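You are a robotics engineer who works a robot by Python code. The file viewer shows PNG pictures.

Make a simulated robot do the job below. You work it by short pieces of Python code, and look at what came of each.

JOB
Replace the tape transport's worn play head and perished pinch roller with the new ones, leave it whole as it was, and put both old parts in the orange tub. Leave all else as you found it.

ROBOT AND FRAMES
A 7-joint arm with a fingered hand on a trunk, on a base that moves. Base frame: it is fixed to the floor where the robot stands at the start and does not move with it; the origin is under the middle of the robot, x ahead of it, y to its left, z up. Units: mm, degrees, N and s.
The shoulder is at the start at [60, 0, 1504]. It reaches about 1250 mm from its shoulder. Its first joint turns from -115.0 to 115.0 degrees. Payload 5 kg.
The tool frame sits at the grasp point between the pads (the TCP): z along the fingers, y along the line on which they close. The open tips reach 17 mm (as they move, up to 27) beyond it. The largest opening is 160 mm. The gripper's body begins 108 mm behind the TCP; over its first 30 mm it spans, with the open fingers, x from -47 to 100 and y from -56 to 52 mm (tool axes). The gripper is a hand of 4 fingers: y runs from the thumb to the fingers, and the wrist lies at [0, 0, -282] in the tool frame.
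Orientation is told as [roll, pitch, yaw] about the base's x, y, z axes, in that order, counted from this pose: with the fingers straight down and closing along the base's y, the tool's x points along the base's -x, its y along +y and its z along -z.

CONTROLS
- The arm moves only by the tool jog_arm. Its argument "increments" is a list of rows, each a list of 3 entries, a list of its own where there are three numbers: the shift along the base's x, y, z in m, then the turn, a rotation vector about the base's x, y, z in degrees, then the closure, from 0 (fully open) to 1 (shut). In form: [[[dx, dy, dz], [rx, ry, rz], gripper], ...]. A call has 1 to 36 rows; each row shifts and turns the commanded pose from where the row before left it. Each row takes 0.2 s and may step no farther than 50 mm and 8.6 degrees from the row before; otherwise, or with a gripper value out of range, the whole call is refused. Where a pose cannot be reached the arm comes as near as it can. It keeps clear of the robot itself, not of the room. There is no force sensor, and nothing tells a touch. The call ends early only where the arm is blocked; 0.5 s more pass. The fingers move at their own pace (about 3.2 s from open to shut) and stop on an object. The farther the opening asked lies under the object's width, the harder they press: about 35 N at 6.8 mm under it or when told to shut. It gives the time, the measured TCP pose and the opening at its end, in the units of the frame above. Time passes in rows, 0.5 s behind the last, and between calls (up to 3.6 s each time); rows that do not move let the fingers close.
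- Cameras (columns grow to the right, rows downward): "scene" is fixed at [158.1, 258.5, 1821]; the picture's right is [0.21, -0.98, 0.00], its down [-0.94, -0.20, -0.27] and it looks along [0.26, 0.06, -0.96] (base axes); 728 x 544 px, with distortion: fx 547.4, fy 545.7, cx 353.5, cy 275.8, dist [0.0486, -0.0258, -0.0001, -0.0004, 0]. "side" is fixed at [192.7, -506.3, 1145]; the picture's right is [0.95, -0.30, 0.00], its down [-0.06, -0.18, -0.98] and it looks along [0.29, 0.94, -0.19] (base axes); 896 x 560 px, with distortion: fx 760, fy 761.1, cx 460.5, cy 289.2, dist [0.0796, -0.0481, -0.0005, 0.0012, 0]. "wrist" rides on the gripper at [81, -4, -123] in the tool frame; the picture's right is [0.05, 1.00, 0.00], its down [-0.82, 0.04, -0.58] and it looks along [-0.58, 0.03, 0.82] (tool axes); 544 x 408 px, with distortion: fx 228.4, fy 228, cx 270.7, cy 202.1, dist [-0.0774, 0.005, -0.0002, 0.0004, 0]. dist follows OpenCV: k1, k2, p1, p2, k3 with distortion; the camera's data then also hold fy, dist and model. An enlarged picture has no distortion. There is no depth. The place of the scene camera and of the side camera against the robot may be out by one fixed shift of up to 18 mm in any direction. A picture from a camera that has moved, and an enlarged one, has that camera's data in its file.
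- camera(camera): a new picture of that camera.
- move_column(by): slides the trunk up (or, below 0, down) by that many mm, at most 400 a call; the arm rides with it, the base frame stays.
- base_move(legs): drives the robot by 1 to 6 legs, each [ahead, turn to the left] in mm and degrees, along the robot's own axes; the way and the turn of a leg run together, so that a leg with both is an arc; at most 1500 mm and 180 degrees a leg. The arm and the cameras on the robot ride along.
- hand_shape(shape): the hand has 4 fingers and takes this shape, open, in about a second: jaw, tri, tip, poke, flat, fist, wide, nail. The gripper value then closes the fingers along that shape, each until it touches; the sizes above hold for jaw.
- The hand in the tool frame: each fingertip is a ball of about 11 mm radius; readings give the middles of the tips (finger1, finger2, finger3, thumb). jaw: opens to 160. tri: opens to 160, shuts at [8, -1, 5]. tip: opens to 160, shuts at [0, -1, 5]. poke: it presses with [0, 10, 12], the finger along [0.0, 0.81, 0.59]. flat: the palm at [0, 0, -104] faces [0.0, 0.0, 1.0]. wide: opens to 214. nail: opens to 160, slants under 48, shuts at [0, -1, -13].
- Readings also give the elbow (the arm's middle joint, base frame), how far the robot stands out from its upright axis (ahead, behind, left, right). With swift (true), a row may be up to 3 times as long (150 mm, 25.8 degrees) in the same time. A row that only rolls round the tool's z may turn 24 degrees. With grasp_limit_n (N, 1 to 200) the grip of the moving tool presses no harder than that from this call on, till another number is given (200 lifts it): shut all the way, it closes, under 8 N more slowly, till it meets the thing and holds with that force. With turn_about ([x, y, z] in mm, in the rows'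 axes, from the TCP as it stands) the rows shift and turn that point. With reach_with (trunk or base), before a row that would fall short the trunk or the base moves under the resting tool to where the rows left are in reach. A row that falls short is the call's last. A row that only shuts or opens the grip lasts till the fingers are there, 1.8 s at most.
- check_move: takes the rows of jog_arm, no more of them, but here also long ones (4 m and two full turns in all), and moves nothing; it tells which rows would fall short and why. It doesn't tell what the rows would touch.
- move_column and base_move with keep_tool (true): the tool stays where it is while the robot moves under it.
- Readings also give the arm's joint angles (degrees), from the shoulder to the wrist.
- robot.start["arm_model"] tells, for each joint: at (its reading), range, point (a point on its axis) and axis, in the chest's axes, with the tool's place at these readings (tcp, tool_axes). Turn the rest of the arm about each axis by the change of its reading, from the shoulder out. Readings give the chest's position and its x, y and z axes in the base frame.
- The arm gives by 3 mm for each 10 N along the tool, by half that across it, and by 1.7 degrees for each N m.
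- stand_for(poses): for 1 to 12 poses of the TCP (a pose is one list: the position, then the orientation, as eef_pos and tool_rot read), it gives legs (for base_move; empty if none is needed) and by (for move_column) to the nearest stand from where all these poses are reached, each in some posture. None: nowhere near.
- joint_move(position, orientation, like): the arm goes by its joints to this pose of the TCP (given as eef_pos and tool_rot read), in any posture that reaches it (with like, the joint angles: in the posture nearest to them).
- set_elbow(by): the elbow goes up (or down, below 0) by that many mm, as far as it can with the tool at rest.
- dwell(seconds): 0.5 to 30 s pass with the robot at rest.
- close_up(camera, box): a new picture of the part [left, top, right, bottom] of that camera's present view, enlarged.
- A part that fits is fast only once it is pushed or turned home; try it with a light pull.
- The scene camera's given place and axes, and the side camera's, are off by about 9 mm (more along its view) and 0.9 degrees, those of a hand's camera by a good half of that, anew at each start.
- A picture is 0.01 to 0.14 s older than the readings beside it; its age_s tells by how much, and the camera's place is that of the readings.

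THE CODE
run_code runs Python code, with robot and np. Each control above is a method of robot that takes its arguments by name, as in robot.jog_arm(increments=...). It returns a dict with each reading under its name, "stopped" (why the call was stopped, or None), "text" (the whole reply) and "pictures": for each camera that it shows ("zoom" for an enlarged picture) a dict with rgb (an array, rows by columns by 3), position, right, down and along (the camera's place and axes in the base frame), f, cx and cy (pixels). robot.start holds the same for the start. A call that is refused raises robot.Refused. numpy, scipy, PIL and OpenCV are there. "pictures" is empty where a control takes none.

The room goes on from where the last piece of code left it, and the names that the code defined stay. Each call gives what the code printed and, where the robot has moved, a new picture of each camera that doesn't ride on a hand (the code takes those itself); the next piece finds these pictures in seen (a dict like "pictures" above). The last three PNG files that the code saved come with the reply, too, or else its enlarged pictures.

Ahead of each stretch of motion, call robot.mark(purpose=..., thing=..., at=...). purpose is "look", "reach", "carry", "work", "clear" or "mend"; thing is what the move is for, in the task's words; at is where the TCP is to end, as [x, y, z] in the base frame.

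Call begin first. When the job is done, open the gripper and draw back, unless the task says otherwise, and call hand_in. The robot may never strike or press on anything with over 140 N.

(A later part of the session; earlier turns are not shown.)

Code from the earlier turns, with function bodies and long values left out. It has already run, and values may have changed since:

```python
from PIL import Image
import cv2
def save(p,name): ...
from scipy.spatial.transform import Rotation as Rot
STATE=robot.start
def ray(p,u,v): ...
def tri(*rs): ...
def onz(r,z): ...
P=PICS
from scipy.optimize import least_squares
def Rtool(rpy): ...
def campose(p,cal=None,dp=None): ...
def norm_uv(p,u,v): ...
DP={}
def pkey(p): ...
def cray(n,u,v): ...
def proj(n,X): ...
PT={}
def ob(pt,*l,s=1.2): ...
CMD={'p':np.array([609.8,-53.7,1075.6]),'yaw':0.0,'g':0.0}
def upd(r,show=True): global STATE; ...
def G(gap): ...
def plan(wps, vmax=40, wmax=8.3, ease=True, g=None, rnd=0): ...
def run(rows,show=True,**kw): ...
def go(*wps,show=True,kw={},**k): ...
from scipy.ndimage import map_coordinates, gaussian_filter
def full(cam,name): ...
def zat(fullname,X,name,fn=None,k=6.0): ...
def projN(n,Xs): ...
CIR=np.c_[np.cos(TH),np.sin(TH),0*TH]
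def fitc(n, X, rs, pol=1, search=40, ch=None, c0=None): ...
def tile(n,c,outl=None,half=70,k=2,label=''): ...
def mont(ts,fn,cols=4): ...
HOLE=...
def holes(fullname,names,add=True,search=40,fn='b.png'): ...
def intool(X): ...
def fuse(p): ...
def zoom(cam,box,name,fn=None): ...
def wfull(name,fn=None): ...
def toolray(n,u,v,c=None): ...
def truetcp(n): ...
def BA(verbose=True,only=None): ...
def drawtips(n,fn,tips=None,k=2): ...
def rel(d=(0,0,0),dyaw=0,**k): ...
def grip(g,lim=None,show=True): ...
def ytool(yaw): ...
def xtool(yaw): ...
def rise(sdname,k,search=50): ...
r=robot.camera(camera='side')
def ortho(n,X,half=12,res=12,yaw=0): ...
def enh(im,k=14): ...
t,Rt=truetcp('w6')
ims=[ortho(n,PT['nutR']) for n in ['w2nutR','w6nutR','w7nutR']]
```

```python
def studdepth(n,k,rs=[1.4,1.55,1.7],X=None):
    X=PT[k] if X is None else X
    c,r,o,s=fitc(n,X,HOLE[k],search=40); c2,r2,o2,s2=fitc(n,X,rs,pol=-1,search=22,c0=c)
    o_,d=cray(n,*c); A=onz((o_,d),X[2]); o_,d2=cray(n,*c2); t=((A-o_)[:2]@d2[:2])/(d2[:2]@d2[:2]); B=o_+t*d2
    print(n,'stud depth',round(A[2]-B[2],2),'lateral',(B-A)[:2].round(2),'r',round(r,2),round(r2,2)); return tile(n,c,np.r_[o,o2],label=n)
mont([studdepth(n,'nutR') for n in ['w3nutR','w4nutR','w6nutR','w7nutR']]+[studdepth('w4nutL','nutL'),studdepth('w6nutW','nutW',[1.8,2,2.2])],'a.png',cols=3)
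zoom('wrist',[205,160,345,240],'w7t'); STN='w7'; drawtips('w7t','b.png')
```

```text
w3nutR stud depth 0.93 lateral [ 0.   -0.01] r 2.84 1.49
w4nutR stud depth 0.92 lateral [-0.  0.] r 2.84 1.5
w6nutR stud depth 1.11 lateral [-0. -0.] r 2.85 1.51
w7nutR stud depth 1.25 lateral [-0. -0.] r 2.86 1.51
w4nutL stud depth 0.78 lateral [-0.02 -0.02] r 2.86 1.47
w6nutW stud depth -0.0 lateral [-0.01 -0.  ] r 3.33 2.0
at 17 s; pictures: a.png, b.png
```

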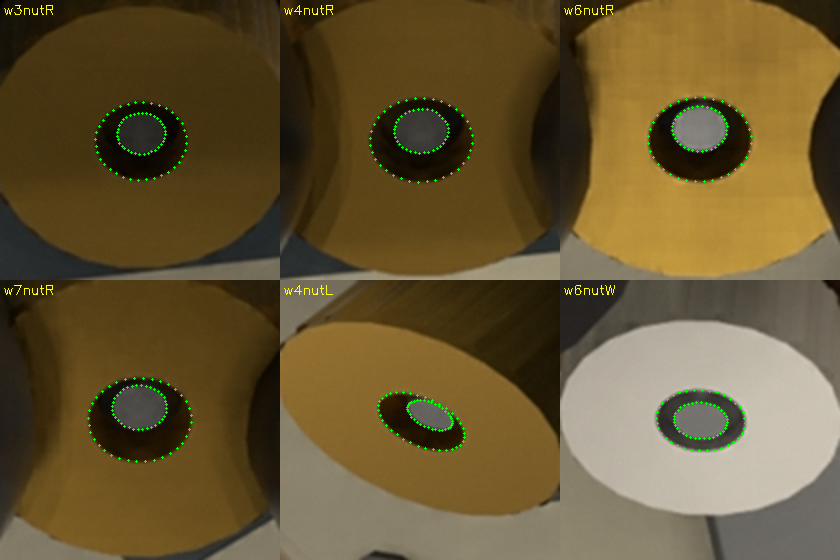

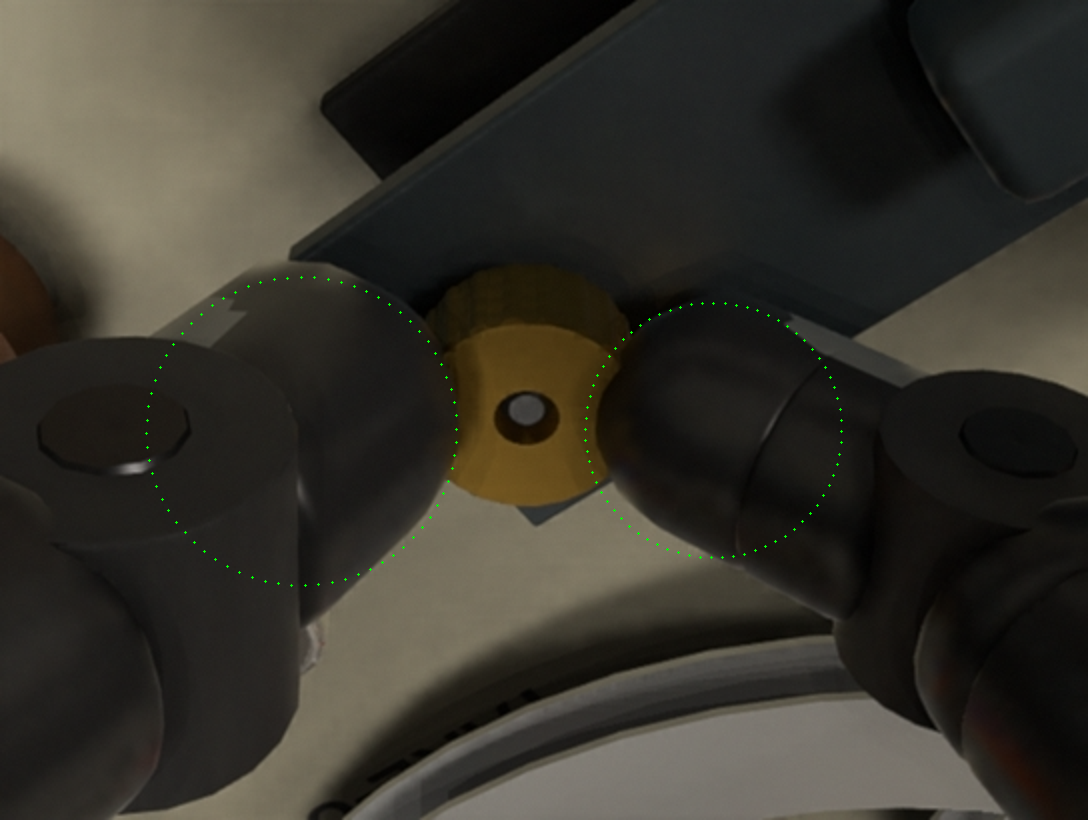

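```python
def rollrows(a,g=None,w=23.5):
    g=CMD['g'] if g is None else g
    n=1
    while True:
        k=np.arange(n); ww=np.minimum(1,np.minimum((k+1)/2.2,(n-k)/2.2))
        if ww.sum()*w>=abs(a): break
        n+=1
    return [[[0,0,0],[0,0,float(x)],g] for x in ww/ww.sum()*a]
def Z(g,n=1): return [[[0,0,0],[0,0,0],g]]*n
rows=[[[0,0,-0.0008],[0,0,0],G(32)]]+Z(G(32))+rollrows(-220,G(32))
run(rows)
grip(1.0,12)
print(STATE['text'])
```

```text
t 22.4 pos [318.7, 506.0, 910.4] rot [0.2, -0.2, 120.0] gap 32.1 stop None | cmd [319.  505.2 911. ] -240.0 0.8
   tips [[29.6, 125.1, -14.6], [0.3, 26.6, 5.5], [-29.1, 125.1, -14.3], [0.2, -28.3, 4.2]] J [-85.3, 73.5, -25.9, 105.8, 85.1, 25.2, 143.0] elb [119.1, 488.4, 1607.0]
t 23.9 pos [319.2, 505.7, 912.0] rot [0.5, -0.1, 119.8] gap 17.4 stop None | cmd [319.  505.2 911. ] -240.0 1.0
   tips [[29.9, 112.0, -5.5], [1.0, 20.5, 7.5], [-29.6, 112.4, -4.4], [-0.5, -20.0, 4.3]] J [-85.3, 73.6, -26.1, 105.7, 84.5, 25.6, 143.5] elb [119.1, 488.4, 1607.0]
t: 23.9
eef_pos: [319.2, 505.7, 912.0]
tool_rot: [0.5, -0.1, 119.8]
finger_gap: 17.4
shape: tip
fingertips: [[29.9, 112.0, -5.5], [1.0, 20.5, 7.5], [-29.6, 112.4, -4.4], [-0.5, -20.0, 4.3]]
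joint angles: [-85.3, 73.6, -26.1, 105.7, 84.5, 25.6, 143.5]
elbow: [119.1, 488.4, 1607.0]
joints allow a turn about the tool's z of: [30.0, -360.0]
trunk travel left (down, up): [-859.0, 131.0]
robot x, y, heading: [1.9, 1.4, 0.0]
stands out: [393.0, 310.0, 588.0, 350.0]
chest position: [-1.2, 0.7, 1505.2]
chest axes: [[1.0, 0.0001, 0.0001], [-0.0001, 1.0, -0.0004], [-0.0001, 0.0004, 1.0]]
at 24 s; pictures: scene, side
```

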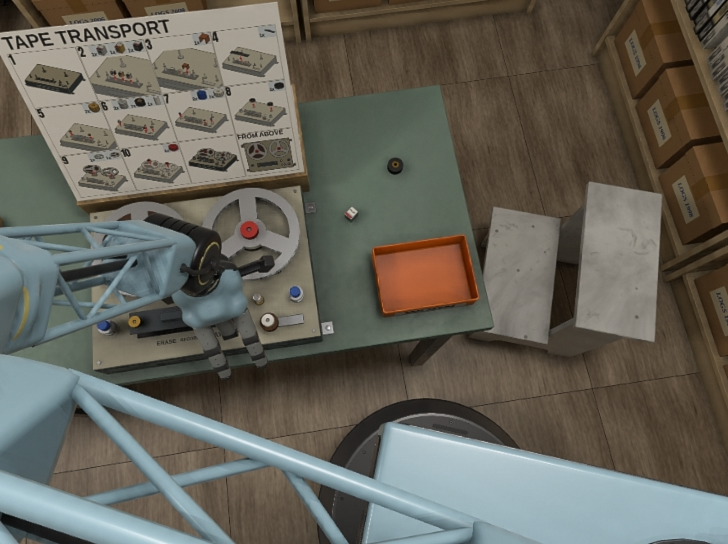

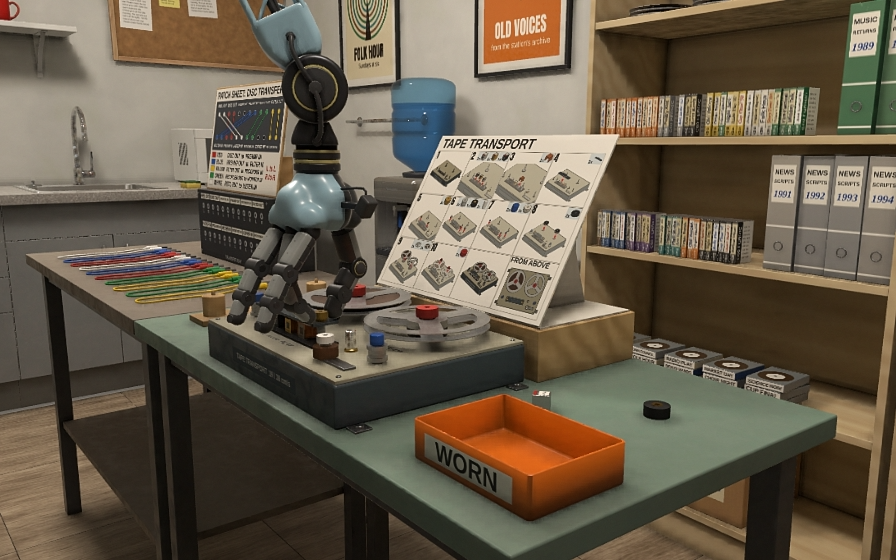

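```python
run(rollrows(220,G(14.5)))
wfull('w8'); zat('w8',PT['nutR'],'w8nutR'); mont([studdepth('w8nutR','nutR')],'a.png')
```

```text
t 29.0 pos [318.4, 505.6, 912.5] rot [0.4, -0.1, -19.6] gap 16.0 stop None | cmd [319.  505.2 911. ] -20.0 0.909
   tips [[29.0, 123.4, -15.2], [-0.2, 18.8, 6.6], [-30.1, 123.7, -15.2], [-0.5, -20.0, 4.3]] J [-64.2, 68.4, -1.6, 106.2, 17.8, 5.2, -24.3] elb [268.2, 432.5, 1645.0]
w8nutR stud depth 1.35 lateral [-0.   -0.01] r 2.88 1.51
at 29 s; pictures: scene, side, a.png
```

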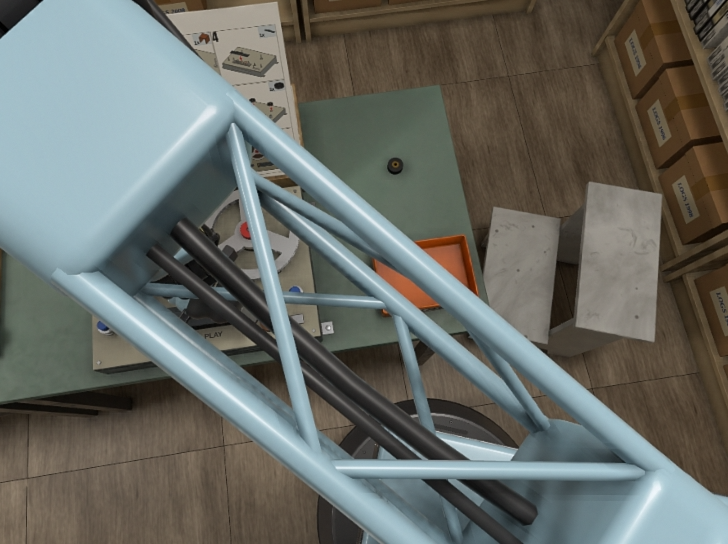

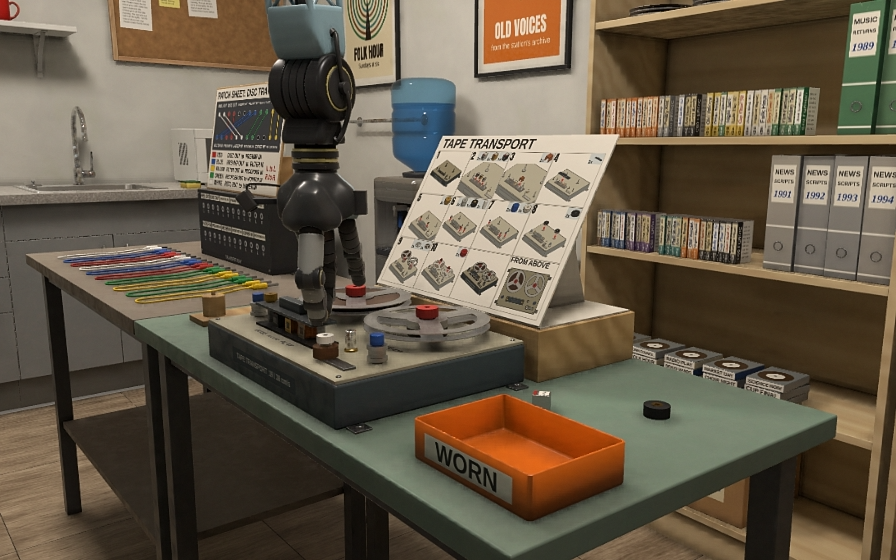

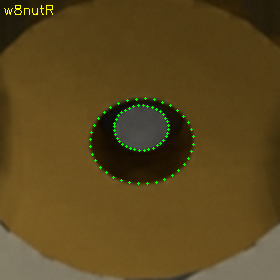

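```python
run([[[0,0,0.001],[0,0,8],CMD['g']]]*2+rollrows(124),grasp_limit_n=20)
wfull('w9'); zat('w9',PT['nutR'],'w9nutR'); mont([studdepth('w9nutR','nutR')],'a.png')
full('side','sd9'); mont([rise('sd9','nutR',30)],'b.png'); zat('sd9',PT['nutR'],'sd9n','c.png')
print(STATE['text'])
```

```text
t 31.3 pos [318.4, 505.4, 912.8] rot [0.1, 0.2, 120.2] gap 16.0 stop None | cmd [319.  505.2 913. ] 120.0 0.909
   tips [[29.0, 123.4, -15.2], [-0.1, 18.2, 6.4], [-30.1, 123.7, -15.2], [-0.5, -20.0, 4.3]] J [-56.6, 68.8, 7.1, 105.9, -50.6, 8.7, -100.7] elb [320.6, 405.4, 1644.9]
w9nutR stud depth 1.5 lateral [-0.01 -0.  ] r 2.84 1.5
nutR rise [-0.07  0.01  0.64] score 1.23
t: 31.3
eef_pos: [318.4, 505.4, 912.8]
tool_rot: [0.1, 0.2, 120.2]
finger_gap: 16.0
shape: tip
fingertips: [[29.0, 123.4, -15.2], [-0.1, 18.2, 6.4], [-30.1, 123.7, -15.2], [-0.5, -20.0, 4.3]]
joint angles: [-56.6, 68.8, 7.1, 105.9, -50.6, 8.7, -100.7]
elbow: [320.6, 405.4, 1644.9]
joints allow a turn about the tool's z of: [360.0, -90.0]
trunk travel left (down, up): [-859.0, 131.0]
robot x, y, heading: [1.9, 1.4, 0.0]
stands out: [405.0, 310.0, 566.0, 350.0]
chest position: [-0.1, 1.4, 1505.5]
chest axes: [[1.0, -0.0001, 0.0001], [0.0001, 1.0, -0.0004], [-0.0001, 0.0004, 1.0]]
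at 31 s; pictures: scene, side, a.png, b.png, c.png
```

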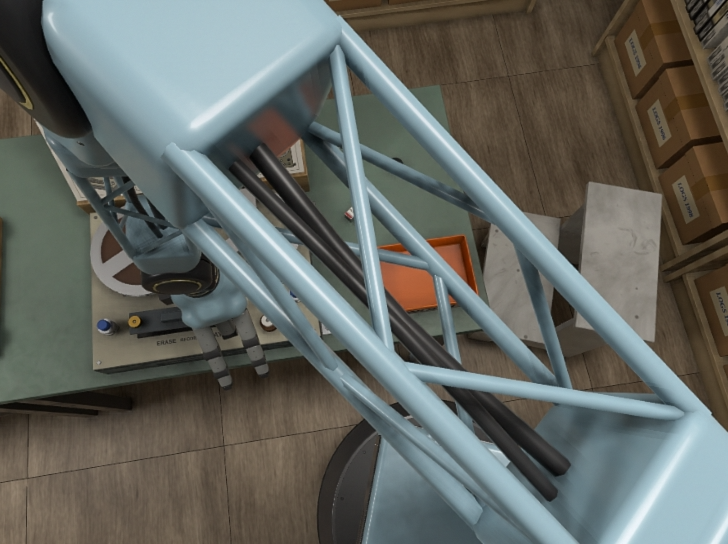

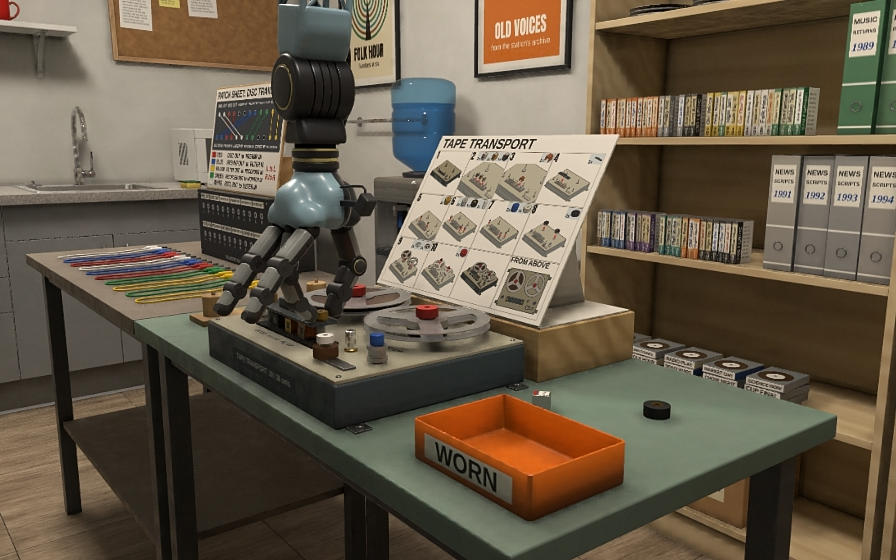

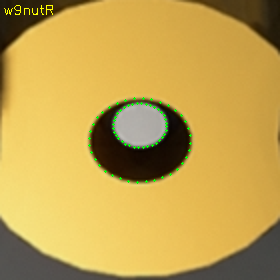

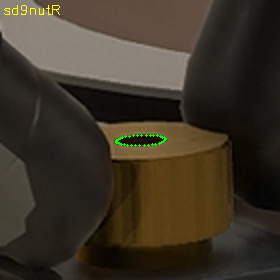

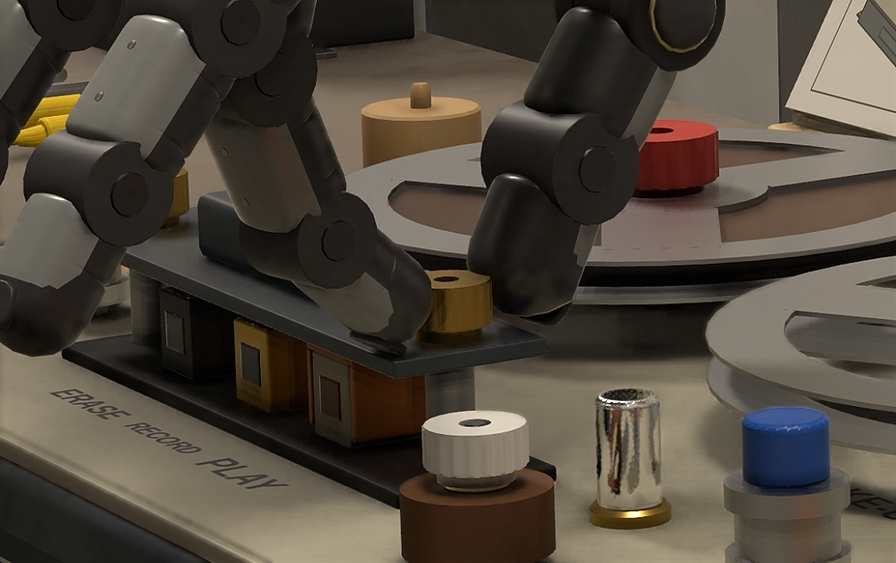

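```python
def cent(n,k):
    c=fitc(n,PT[k],HOLE[k],search=40)[0]; return onz(cray(n,*c),PT[k][2])
ims=[ortho(n,cent(n,'nutR'),yaw=y) for n,y in [('w4nutR',-170),('w6nutR',-78),('w7nutR',-20),('w8nutR',-20),('w9nutR',120)]]
mont(ims+[enh(i,12) for i in ims],'a.png',cols=5)
Image.fromarray(P['w9']['rgb']).resize((1088,816),Image.LANCZOS).save('b.png')
zoom('wrist',[205,160,345,240],'w9t'); STN='w9'; drawtips('w9t','c.png')
```

```text
at 31 s; pictures: a.png, b.png, c.png
```

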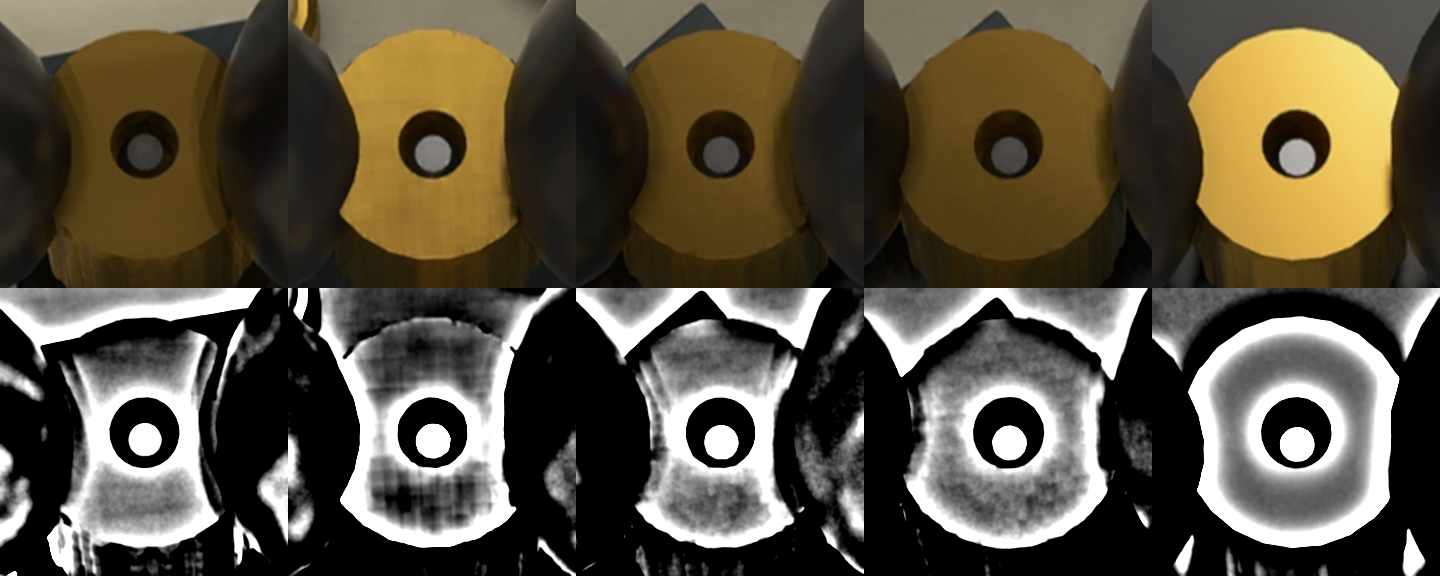

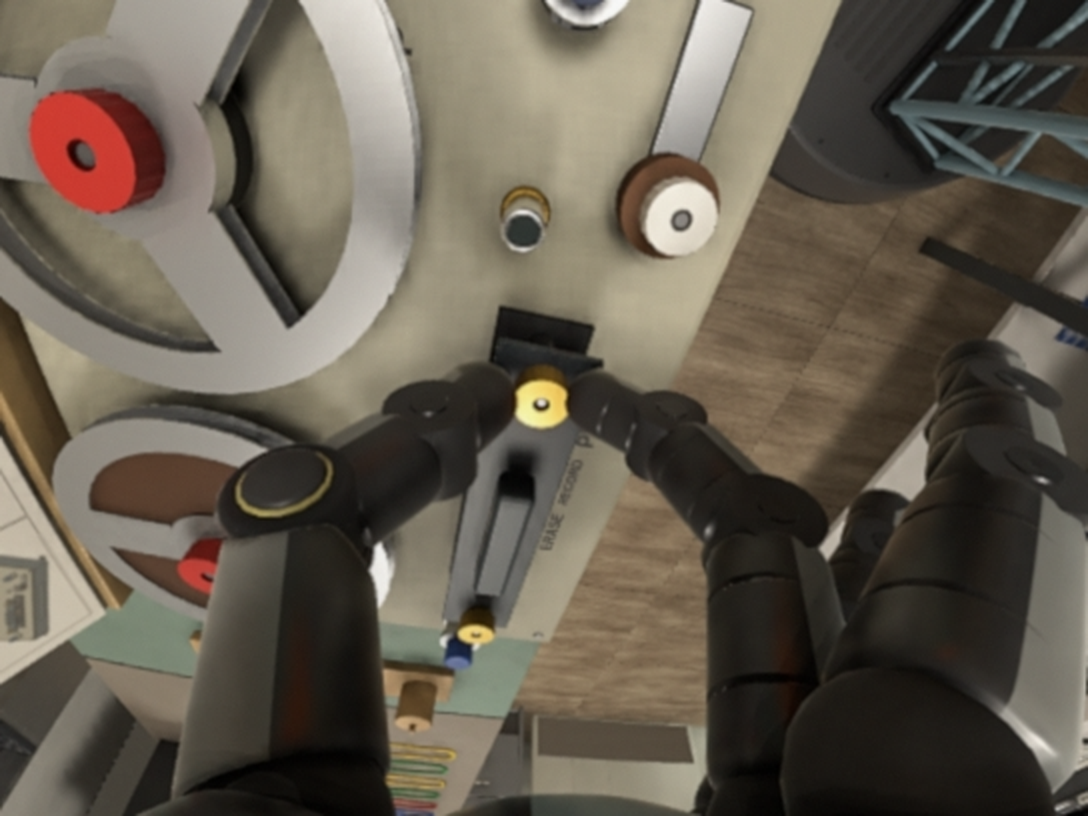

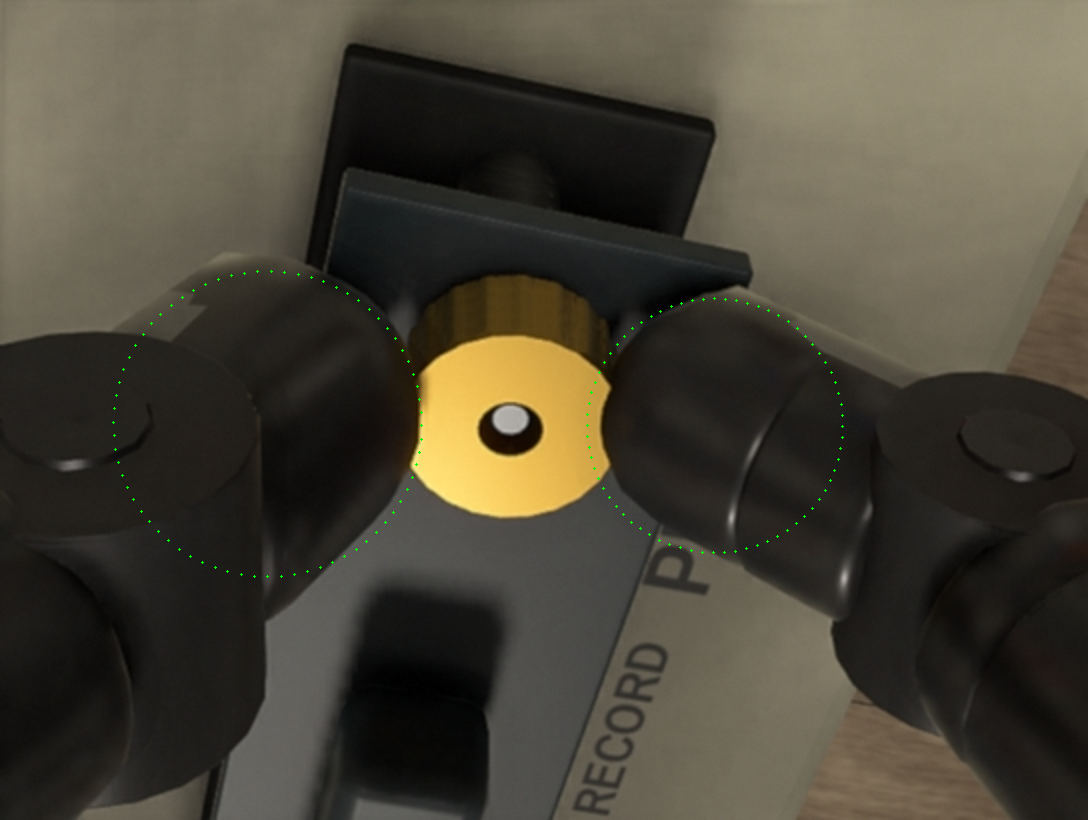

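```python
grip(G(10),200)
run([[[0,0,0.0003],[0,0,a],CMD['g']] for a in [5,8.4,8.4,8.4,8.4,8.4,8,5]])
wfull('w10'); zat('w10',PT['nutR'],'w10nutR'); mont([studdepth('w10nutR','nutR')],'a.png')
full('side','sd10'); zat('sd10',PT['nutR'],'sd10n','c.png')
```

```text
t 32.3 pos [320.2, 505.1, 911.6] rot [0.0, 0.1, 119.9] gap 14.7 stop None | cmd [319.  505.2 913. ] 120.0 0.938
   tips [[29.7, 108.9, -2.8], [0.8, 17.0, 5.6], [-30.0, 107.8, -2.2], [-0.4, -18.0, 3.7]] J [-56.7, 68.8, 7.0, 105.9, -50.5, 8.6, -100.5] elb [319.7, 402.7, 1645.4]
t 34.4 pos [322.1, 505.3, 918.6] rot [0.2, 0.1, -179.8] gap 11.4 stop None | cmd [319.  505.2 915.4] 180.0 0.938
   tips [[30.4, 94.1, 4.5], [-1.0, 10.4, 4.3], [-28.9, 100.5, 3.3], [-0.4, -11.0, -0.3]] J [-48.6, 69.5, 16.4, 106.4, -72.0, 16.4, -144.4] elb [369.1, 368.5, 1640.7]
w10nutR stud depth 4.4 lateral [ 0.01 -0.1 ] r 2.2 1.09
at 34 s; pictures: scene, side, a.png, c.png
```

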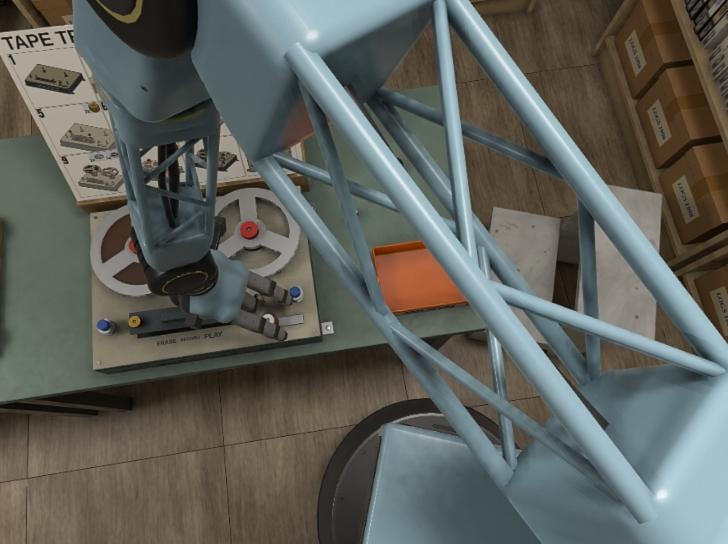

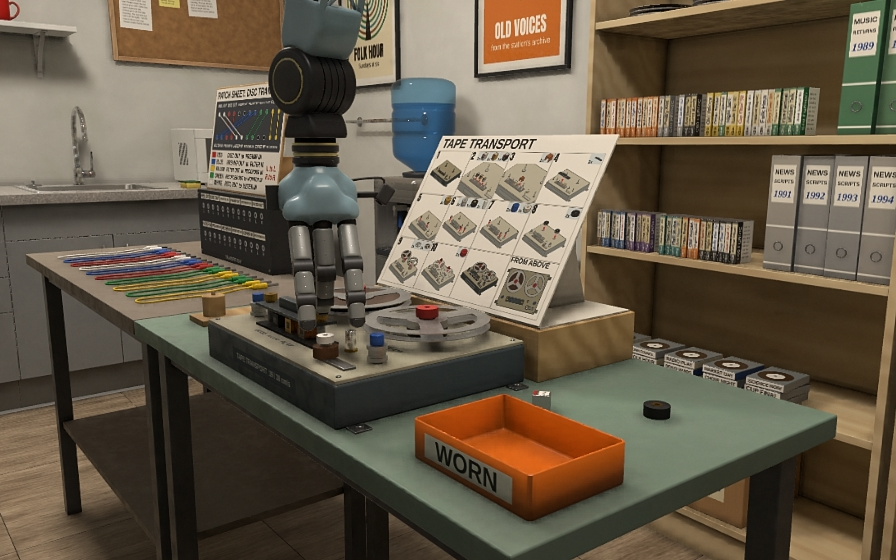

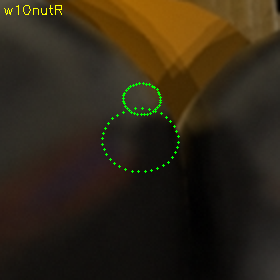

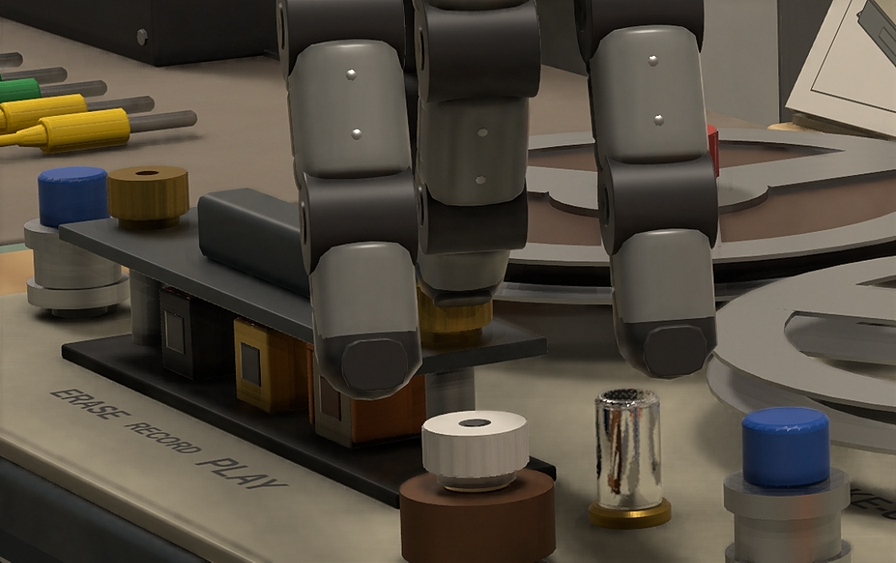

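```python
robot.mark(purpose='mend',thing='right brass nut (tips rode over its rim)',at=[319,507,911])
run(Z(G(31),3)+[[[0,0,-0.003],[0,0,0],G(31)]]*2)
wfull('w11'); zat('w11',PT['nutR'],'w11nutR'); mont([studdepth('w11nutR','nutR')],'a.png')
zoom('wrist',[205,160,345,240],'w11t'); STN='w11'; drawtips('w11t','c.png')
```

```text
t 36.4 pos [318.7, 506.9, 911.9] rot [-0.1, -0.2, 180.0] gap 31.3 stop None | cmd [319.  505.2 909.4] 180.0 0.806
   tips [[30.2, 125.1, -14.7], [-0.1, 25.5, 5.7], [-29.9, 124.3, -15.8], [-0.5, -27.9, 4.2]] J [-49.2, 70.1, 15.7, 105.9, -72.5, 15.4, -143.4] elb [366.2, 372.7, 1636.3]
w11nutR stud depth 1.6 lateral [ 0. -0.] r 2.85 1.46
at 36 s; pictures: scene, side, a.png, c.png
```

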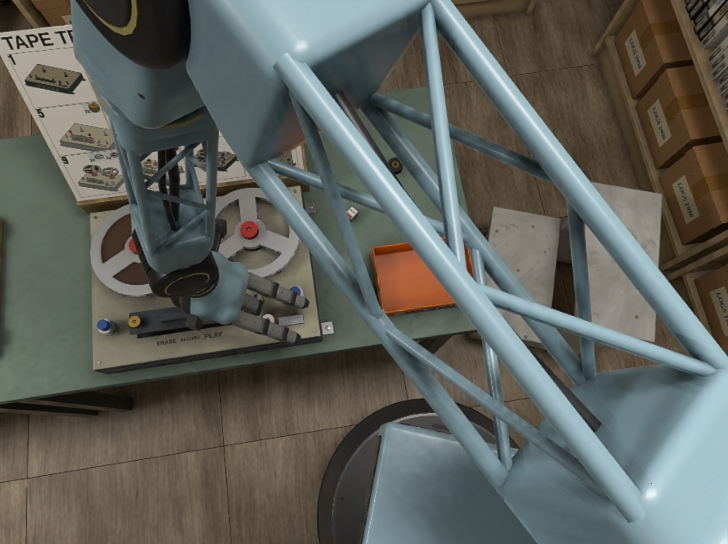

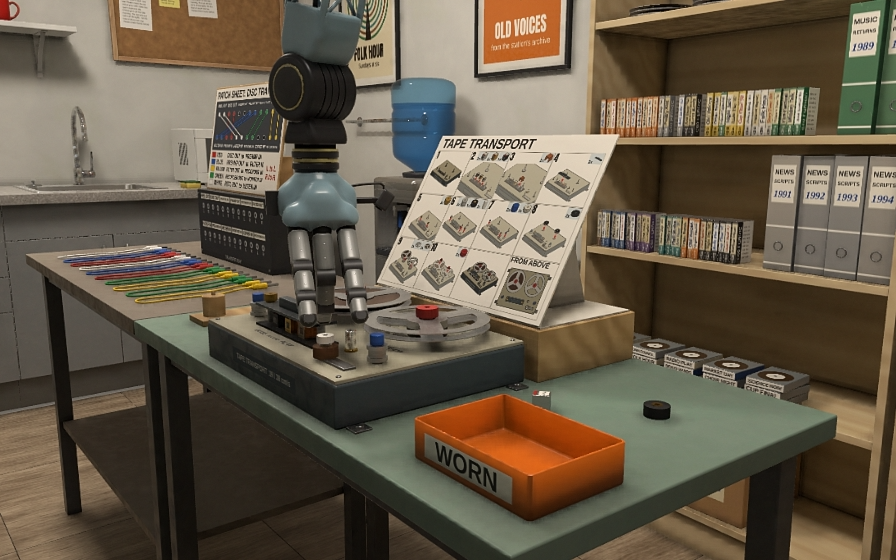

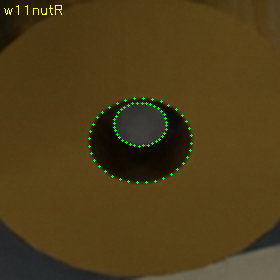

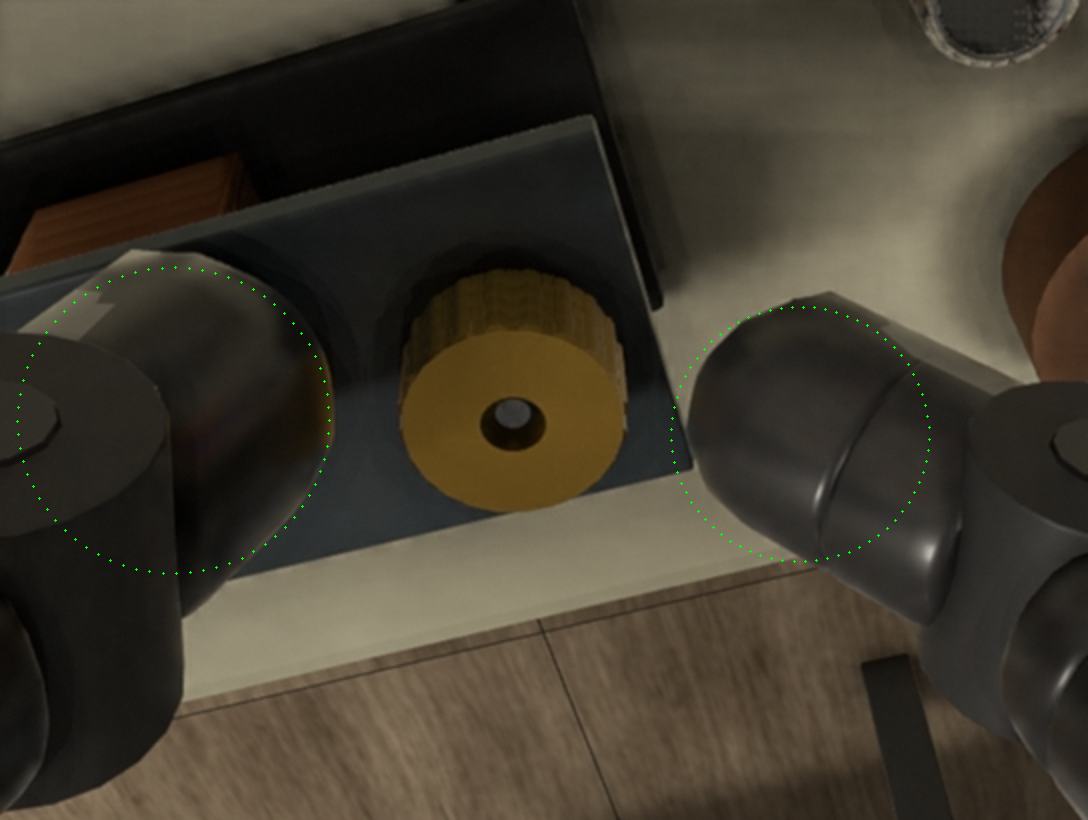

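```python
def sdepth(k,name,rs=1.5,X=None,show=True):
    X=PT[k] if X is None else X
    wfull(name); n=name+k; zat(name,X,n)
    c,r,o,s=fitc(n,X,HOLE[k],search=45); A=onz(cray(n,*c),X[2])
    im=gaussian_filter(P[n]['rgb'].astype(float)[...,2],.8); cam=campose(P[n],None,DP.get(pkey(P[n])))[0]
    ds=np.arange(-.5,6,.02); sc=[]
    for d in ds:
        B=A-[0,0,d]; E=B+rs*CIR; top=cam+(E-cam)*((A[2]-cam[2])/(E[:,2]-cam[2]))[:,None]
        vis=np.linalg.norm((top-A)[:,:2],axis=1)<r-.35
        if vis.sum()<8: sc.append(0); continue
        a=projN(n,B+(rs-.15)*CIR[vis]);b=projN(n,B+(rs+.15)*CIR[vis])
        sc.append((map_coordinates(im,[a[:,1],a[:,0]],order=1)-map_coordinates(im,[b[:,1],b[:,0]],order=1)).sum()/max(vis.sum(),20))
    d=ds[int(np.argmax(sc))]; print(name,k,'stud depth',round(d,2),'contrast',round(max(sc),1),'hole r',round(r,2))
    return tile(n,c,np.r_[o,projN(n,A-[0,0,d]+rs*CIR)],label=n+' %.2f'%d)
ts=[sdepth('nutR','w11b')]
robot.mark(purpose='work',thing='right brass nut of the head cover (unscrew)',at=[319,507,912])
GO=G(31)
run([[[0,0,0.002],[0,0,-8],GO]]+rollrows(-419,GO)+[[[0,0,-0.002],[0,0,-8],GO]])
grip(1.0,25)
run(rollrows(240,1.0))
ts.append(sdepth('nutR','w12')); mont(ts,'a.png')
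```

```text
w11b nutR stud depth 1.66 contrast 34.8 hole r 2.85
t 40.7 pos [286.4, 506.7, 913.3] rot [0.2, -3.0, 179.5] gap 30.6 stop stopped in row 19: the arm was blocked; the commanded pose is now the measured one | cmd [319.  505.2 909.4] -255.0 0.806
   tips [[30.2, 125.1, -14.7], [-0.1, 25.5, 5.7], [-29.9, 124.3, -15.8], [0.2, -26.2, 3.0]] J [-81.5, 71.1, -19.5, 106.8, 79.4, 21.7, 86.6] elb [144.9, 477.8, 1629.8]
t: 40.7
eef_pos: [286.4, 506.7, 913.3]
tool_rot: [0.2, -3.0, 179.5]
finger_gap: 30.6
shape: tip
fingertips: [[30.2, 125.1, -14.7], [-0.1, 25.5, 5.7], [-29.9, 124.3, -15.8], [0.2, -26.2, 3.0]]
joint angles: [-81.5, 71.1, -19.5, 106.8, 79.4, 21.7, 86.6]
elbow: [144.9, 477.8, 1629.8]
joints allow a turn about the tool's z of: [80.0, -360.0]
trunk travel left (down, up): [-859.0, 131.0]
robot x, y, heading: [1.7, 1.4, 0.2]
stands out: [402.0, 310.0, 587.0, 350.0]
chest position: [-2.6, -1.1, 1504.6]
chest axes: [[1.0, 0.0029, 0.0015], [-0.0029, 1.0, 0.0004], [-0.0015, -0.0004, 1.0]]
stopped in row 19: the arm was blocked; the commanded pose is now the measured one
Traceback (most recent call last):
  File "code32", line 19, in <module>
    run([[[0,0,0.002],[0,0,-8],GO]]+rollrows(-419,GO)+[[[0,0,-0.002],[0,0,-8],GO]])
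    ~~~^^^^^^^^^^^^^^^^^^^^^^^^^^^^^^^^^^^^^^^^^^^^^^^^^^^^^^^^^^^^^^^^^^^^^^^^^^^^
  File "code11", line 43, in run
    if r['stopped']: print(r['text']); raise RuntimeError('stopped')
                                       ^^^^^^^^^^^^^^^^^^^^^^^^^^^^^
RuntimeError: stopped
at 41 s; pictures: scene, side, 128_zoom.png
```

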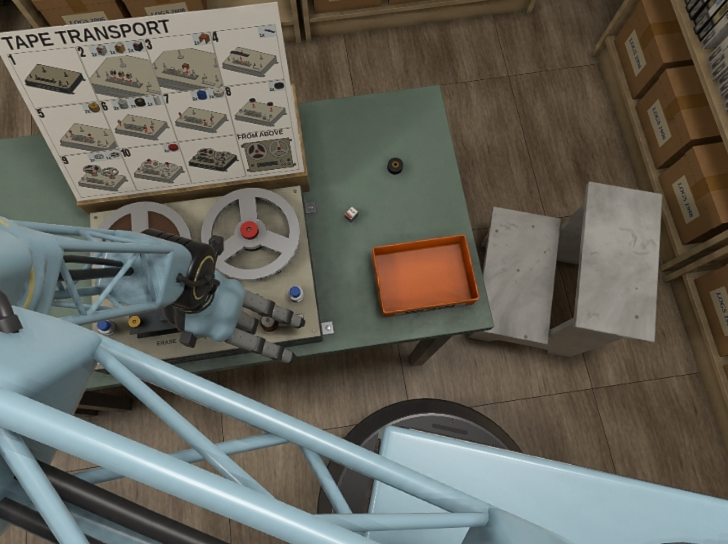

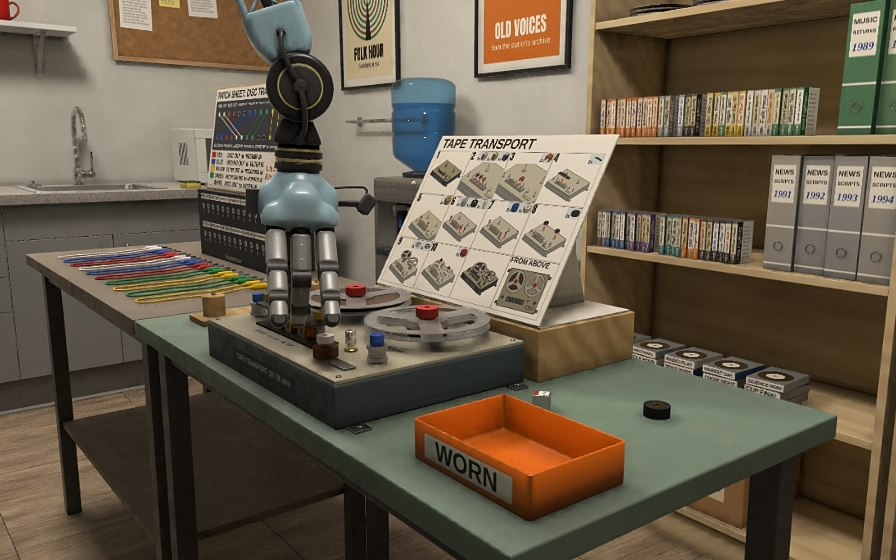

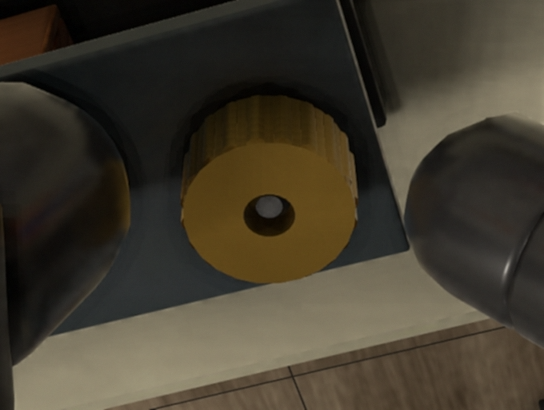

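```python
wfull('w13','a.png'); zoom('wrist',[190,120,370,255],'w13t','b.png')
full('side','sd13'); zat('sd13',PT['nutR'],'sd13n','c.png')
```

```text
at 41 s; pictures: a.png, b.png, c.png
```

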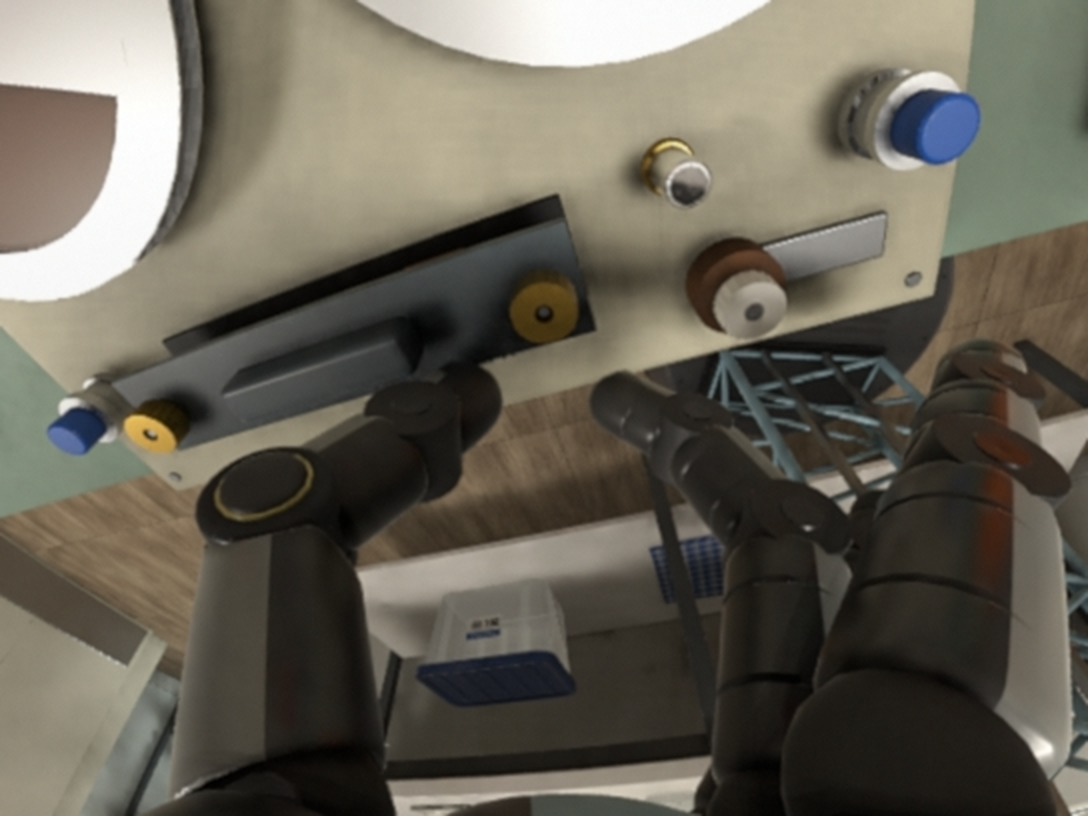

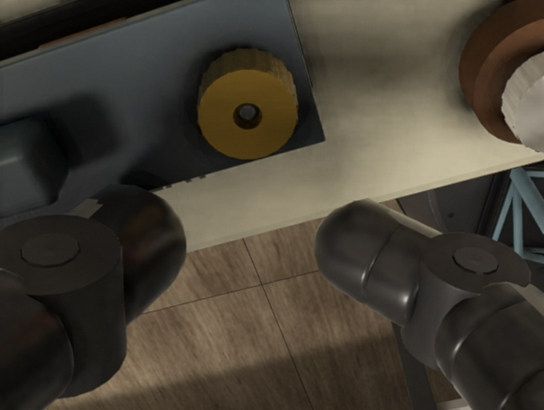

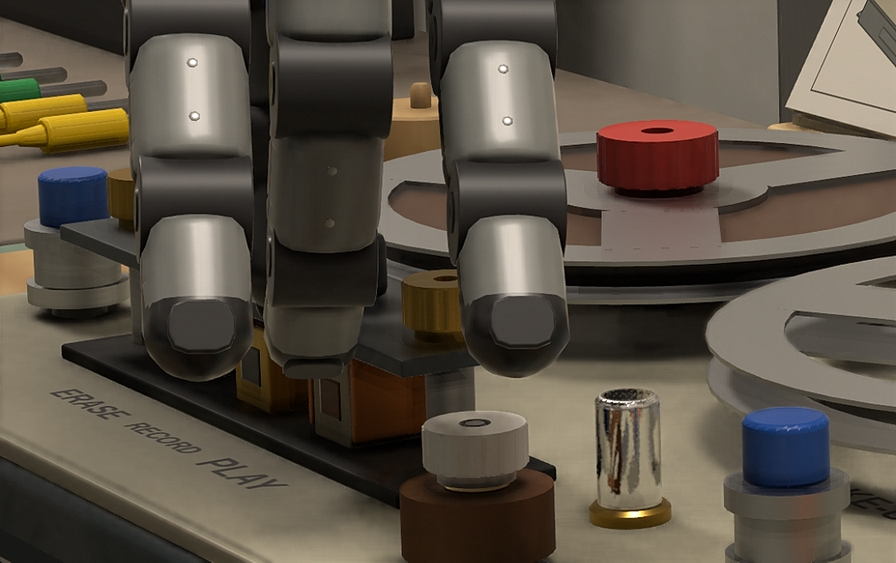

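```python
CMD['p']=np.array([286.4,506.7,913.3]); CMD['yaw']=-180.5; CMD['g']=GO
Rc=Rot.from_euler('xyz',[0.2,-3.0,179.5],degrees=True); dv=(Rot.from_euler('z',179.5,degrees=True)*Rc.inv()).as_rotvec(degrees=True); print(dv)
robot.mark(purpose='mend',thing='right brass nut (thumb caught on the cover edge)',at=[319,507,920])
rows=[[[0,0,0.004],[0,0,0],GO],[[0.001,0,0.005],(dv/2).tolist(),GO],[[0.004,0,0.003],(dv/2).tolist(),GO]]
CMD['p']=CMD['p']+[5,0,12]; rows2=plan([((319.3,506.5,924),-200),((319.3,506.5,919),-250)],vmax=12); CMD['p']=CMD['p']-[5,0,12]
run(rows+rows2)
def locate(name,names,fn=None,extra=[]):
    # true pose of the hand from fixed landmarks seen by the wrist camera
    wfull(name); L=[];ts=[]
    for k in names:
        u,v=proj(name,PT[k])
        if not(8<u<536 and 8<v<400): continue
        n=name+k; zat(name,PT[k],n); c,r,o,s=fitc(n,PT[k],HOLE[k],search=40)
        ok=s>0.7 and abs(r-np.mean(HOLE[k]))<0.45
        ts.append(tile(n,c,o,label=k+(' ok' if ok else ' NO')))
        if ok: L.append((n,c,PT[k],k))
    p=P[name]
    def f(d):
        o,Rm=campose(p,None,d); r=[d[:3]/.9,d[3:]/.07]
        for n,c,X,k in L:
            q=Rm.T@(X-o); r.append((q[:2]/q[2]-norm_uv(P[n],*c))*P[n]['f']/1.0)
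        return np.concatenate(r)
    s=least_squares(f,np.zeros(6),loss='soft_l1',f_scale=2); DP[pkey(p)]=s.x; t,Rt=truetcp(name)
    sd=np.sqrt(np.diag(np.linalg.inv(s.jac.T@s.jac)))
    print(name,'true',t.round(2),'sd',sd[:3].round(2),'true-cmd',(t-CMD['p']).round(2),'used',[l[3] for l in L],'res',s.fun[6:].round(1),'dp',s.x.round(2))
    if fn and ts: mont(ts,fn,cols=5)
    return t,Rt
HOLE['screwFR']=[3.4,3.7]; HOLE['nutR']=HOLE['nutL']=[2.7,3.0]; HOLE['nutW']=[3.2,3.5]; HOLE['redR']=HOLE['redL']=[4.2,4.5]
t,Rt=locate('w14',['nutW','nutL','redR','redL','screwFR'],'a.png')
full('side','sd14'); mont([rise('sd14','nutR',20),rise('sd14','nutL',20),rise('sd14','nutW',20),rise('sd14','redR',20)],'b.png')
zat('sd14',PT['nutR'],'sd14n'); STN='w14'; drawtips('sd14n','c.png',k=1)
```

```text
[ 0.17376711 -3.00162763 -0.00523599]
t 44.1 pos [318.5, 506.0, 915.3] rot [0.5, -0.1, 110.3] gap 30.9 stop None | cmd [319.3 506.5 919. ] -250.0 0.806
   tips [[30.2, 125.1, -14.7], [-0.1, 25.5, 5.7], [-29.9, 124.3, -15.8], [0.4, -28.3, 2.9]] J [-86.0, 73.5, -27.3, 106.2, 85.1, 26.6, 153.0] elb [111.3, 486.4, 1608.7]
w14 true [320.51 505.66 915.51] sd [0.09 0.08 0.15] true-cmd [ 1.21 -0.84 -3.49] used ['nutW', 'nutL', 'redR'] res [-0.1 -0.  -0.4  0.5  0.2 -0.4] dp [ 1.24 -0.52  0.17  0.03  0.04 -0.06]
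nutR rise [-0.07  0.01  0.77] score 1.25
nutL rise [-0.04  0.   -0.03] score 1.18
nutW rise [-0.14  0.02  0.1 ] score 1.63
redR rise [-0.07  0.02  0.05] score 1.32
at 44 s; pictures: scene, side, a.png, b.png, c.png
```

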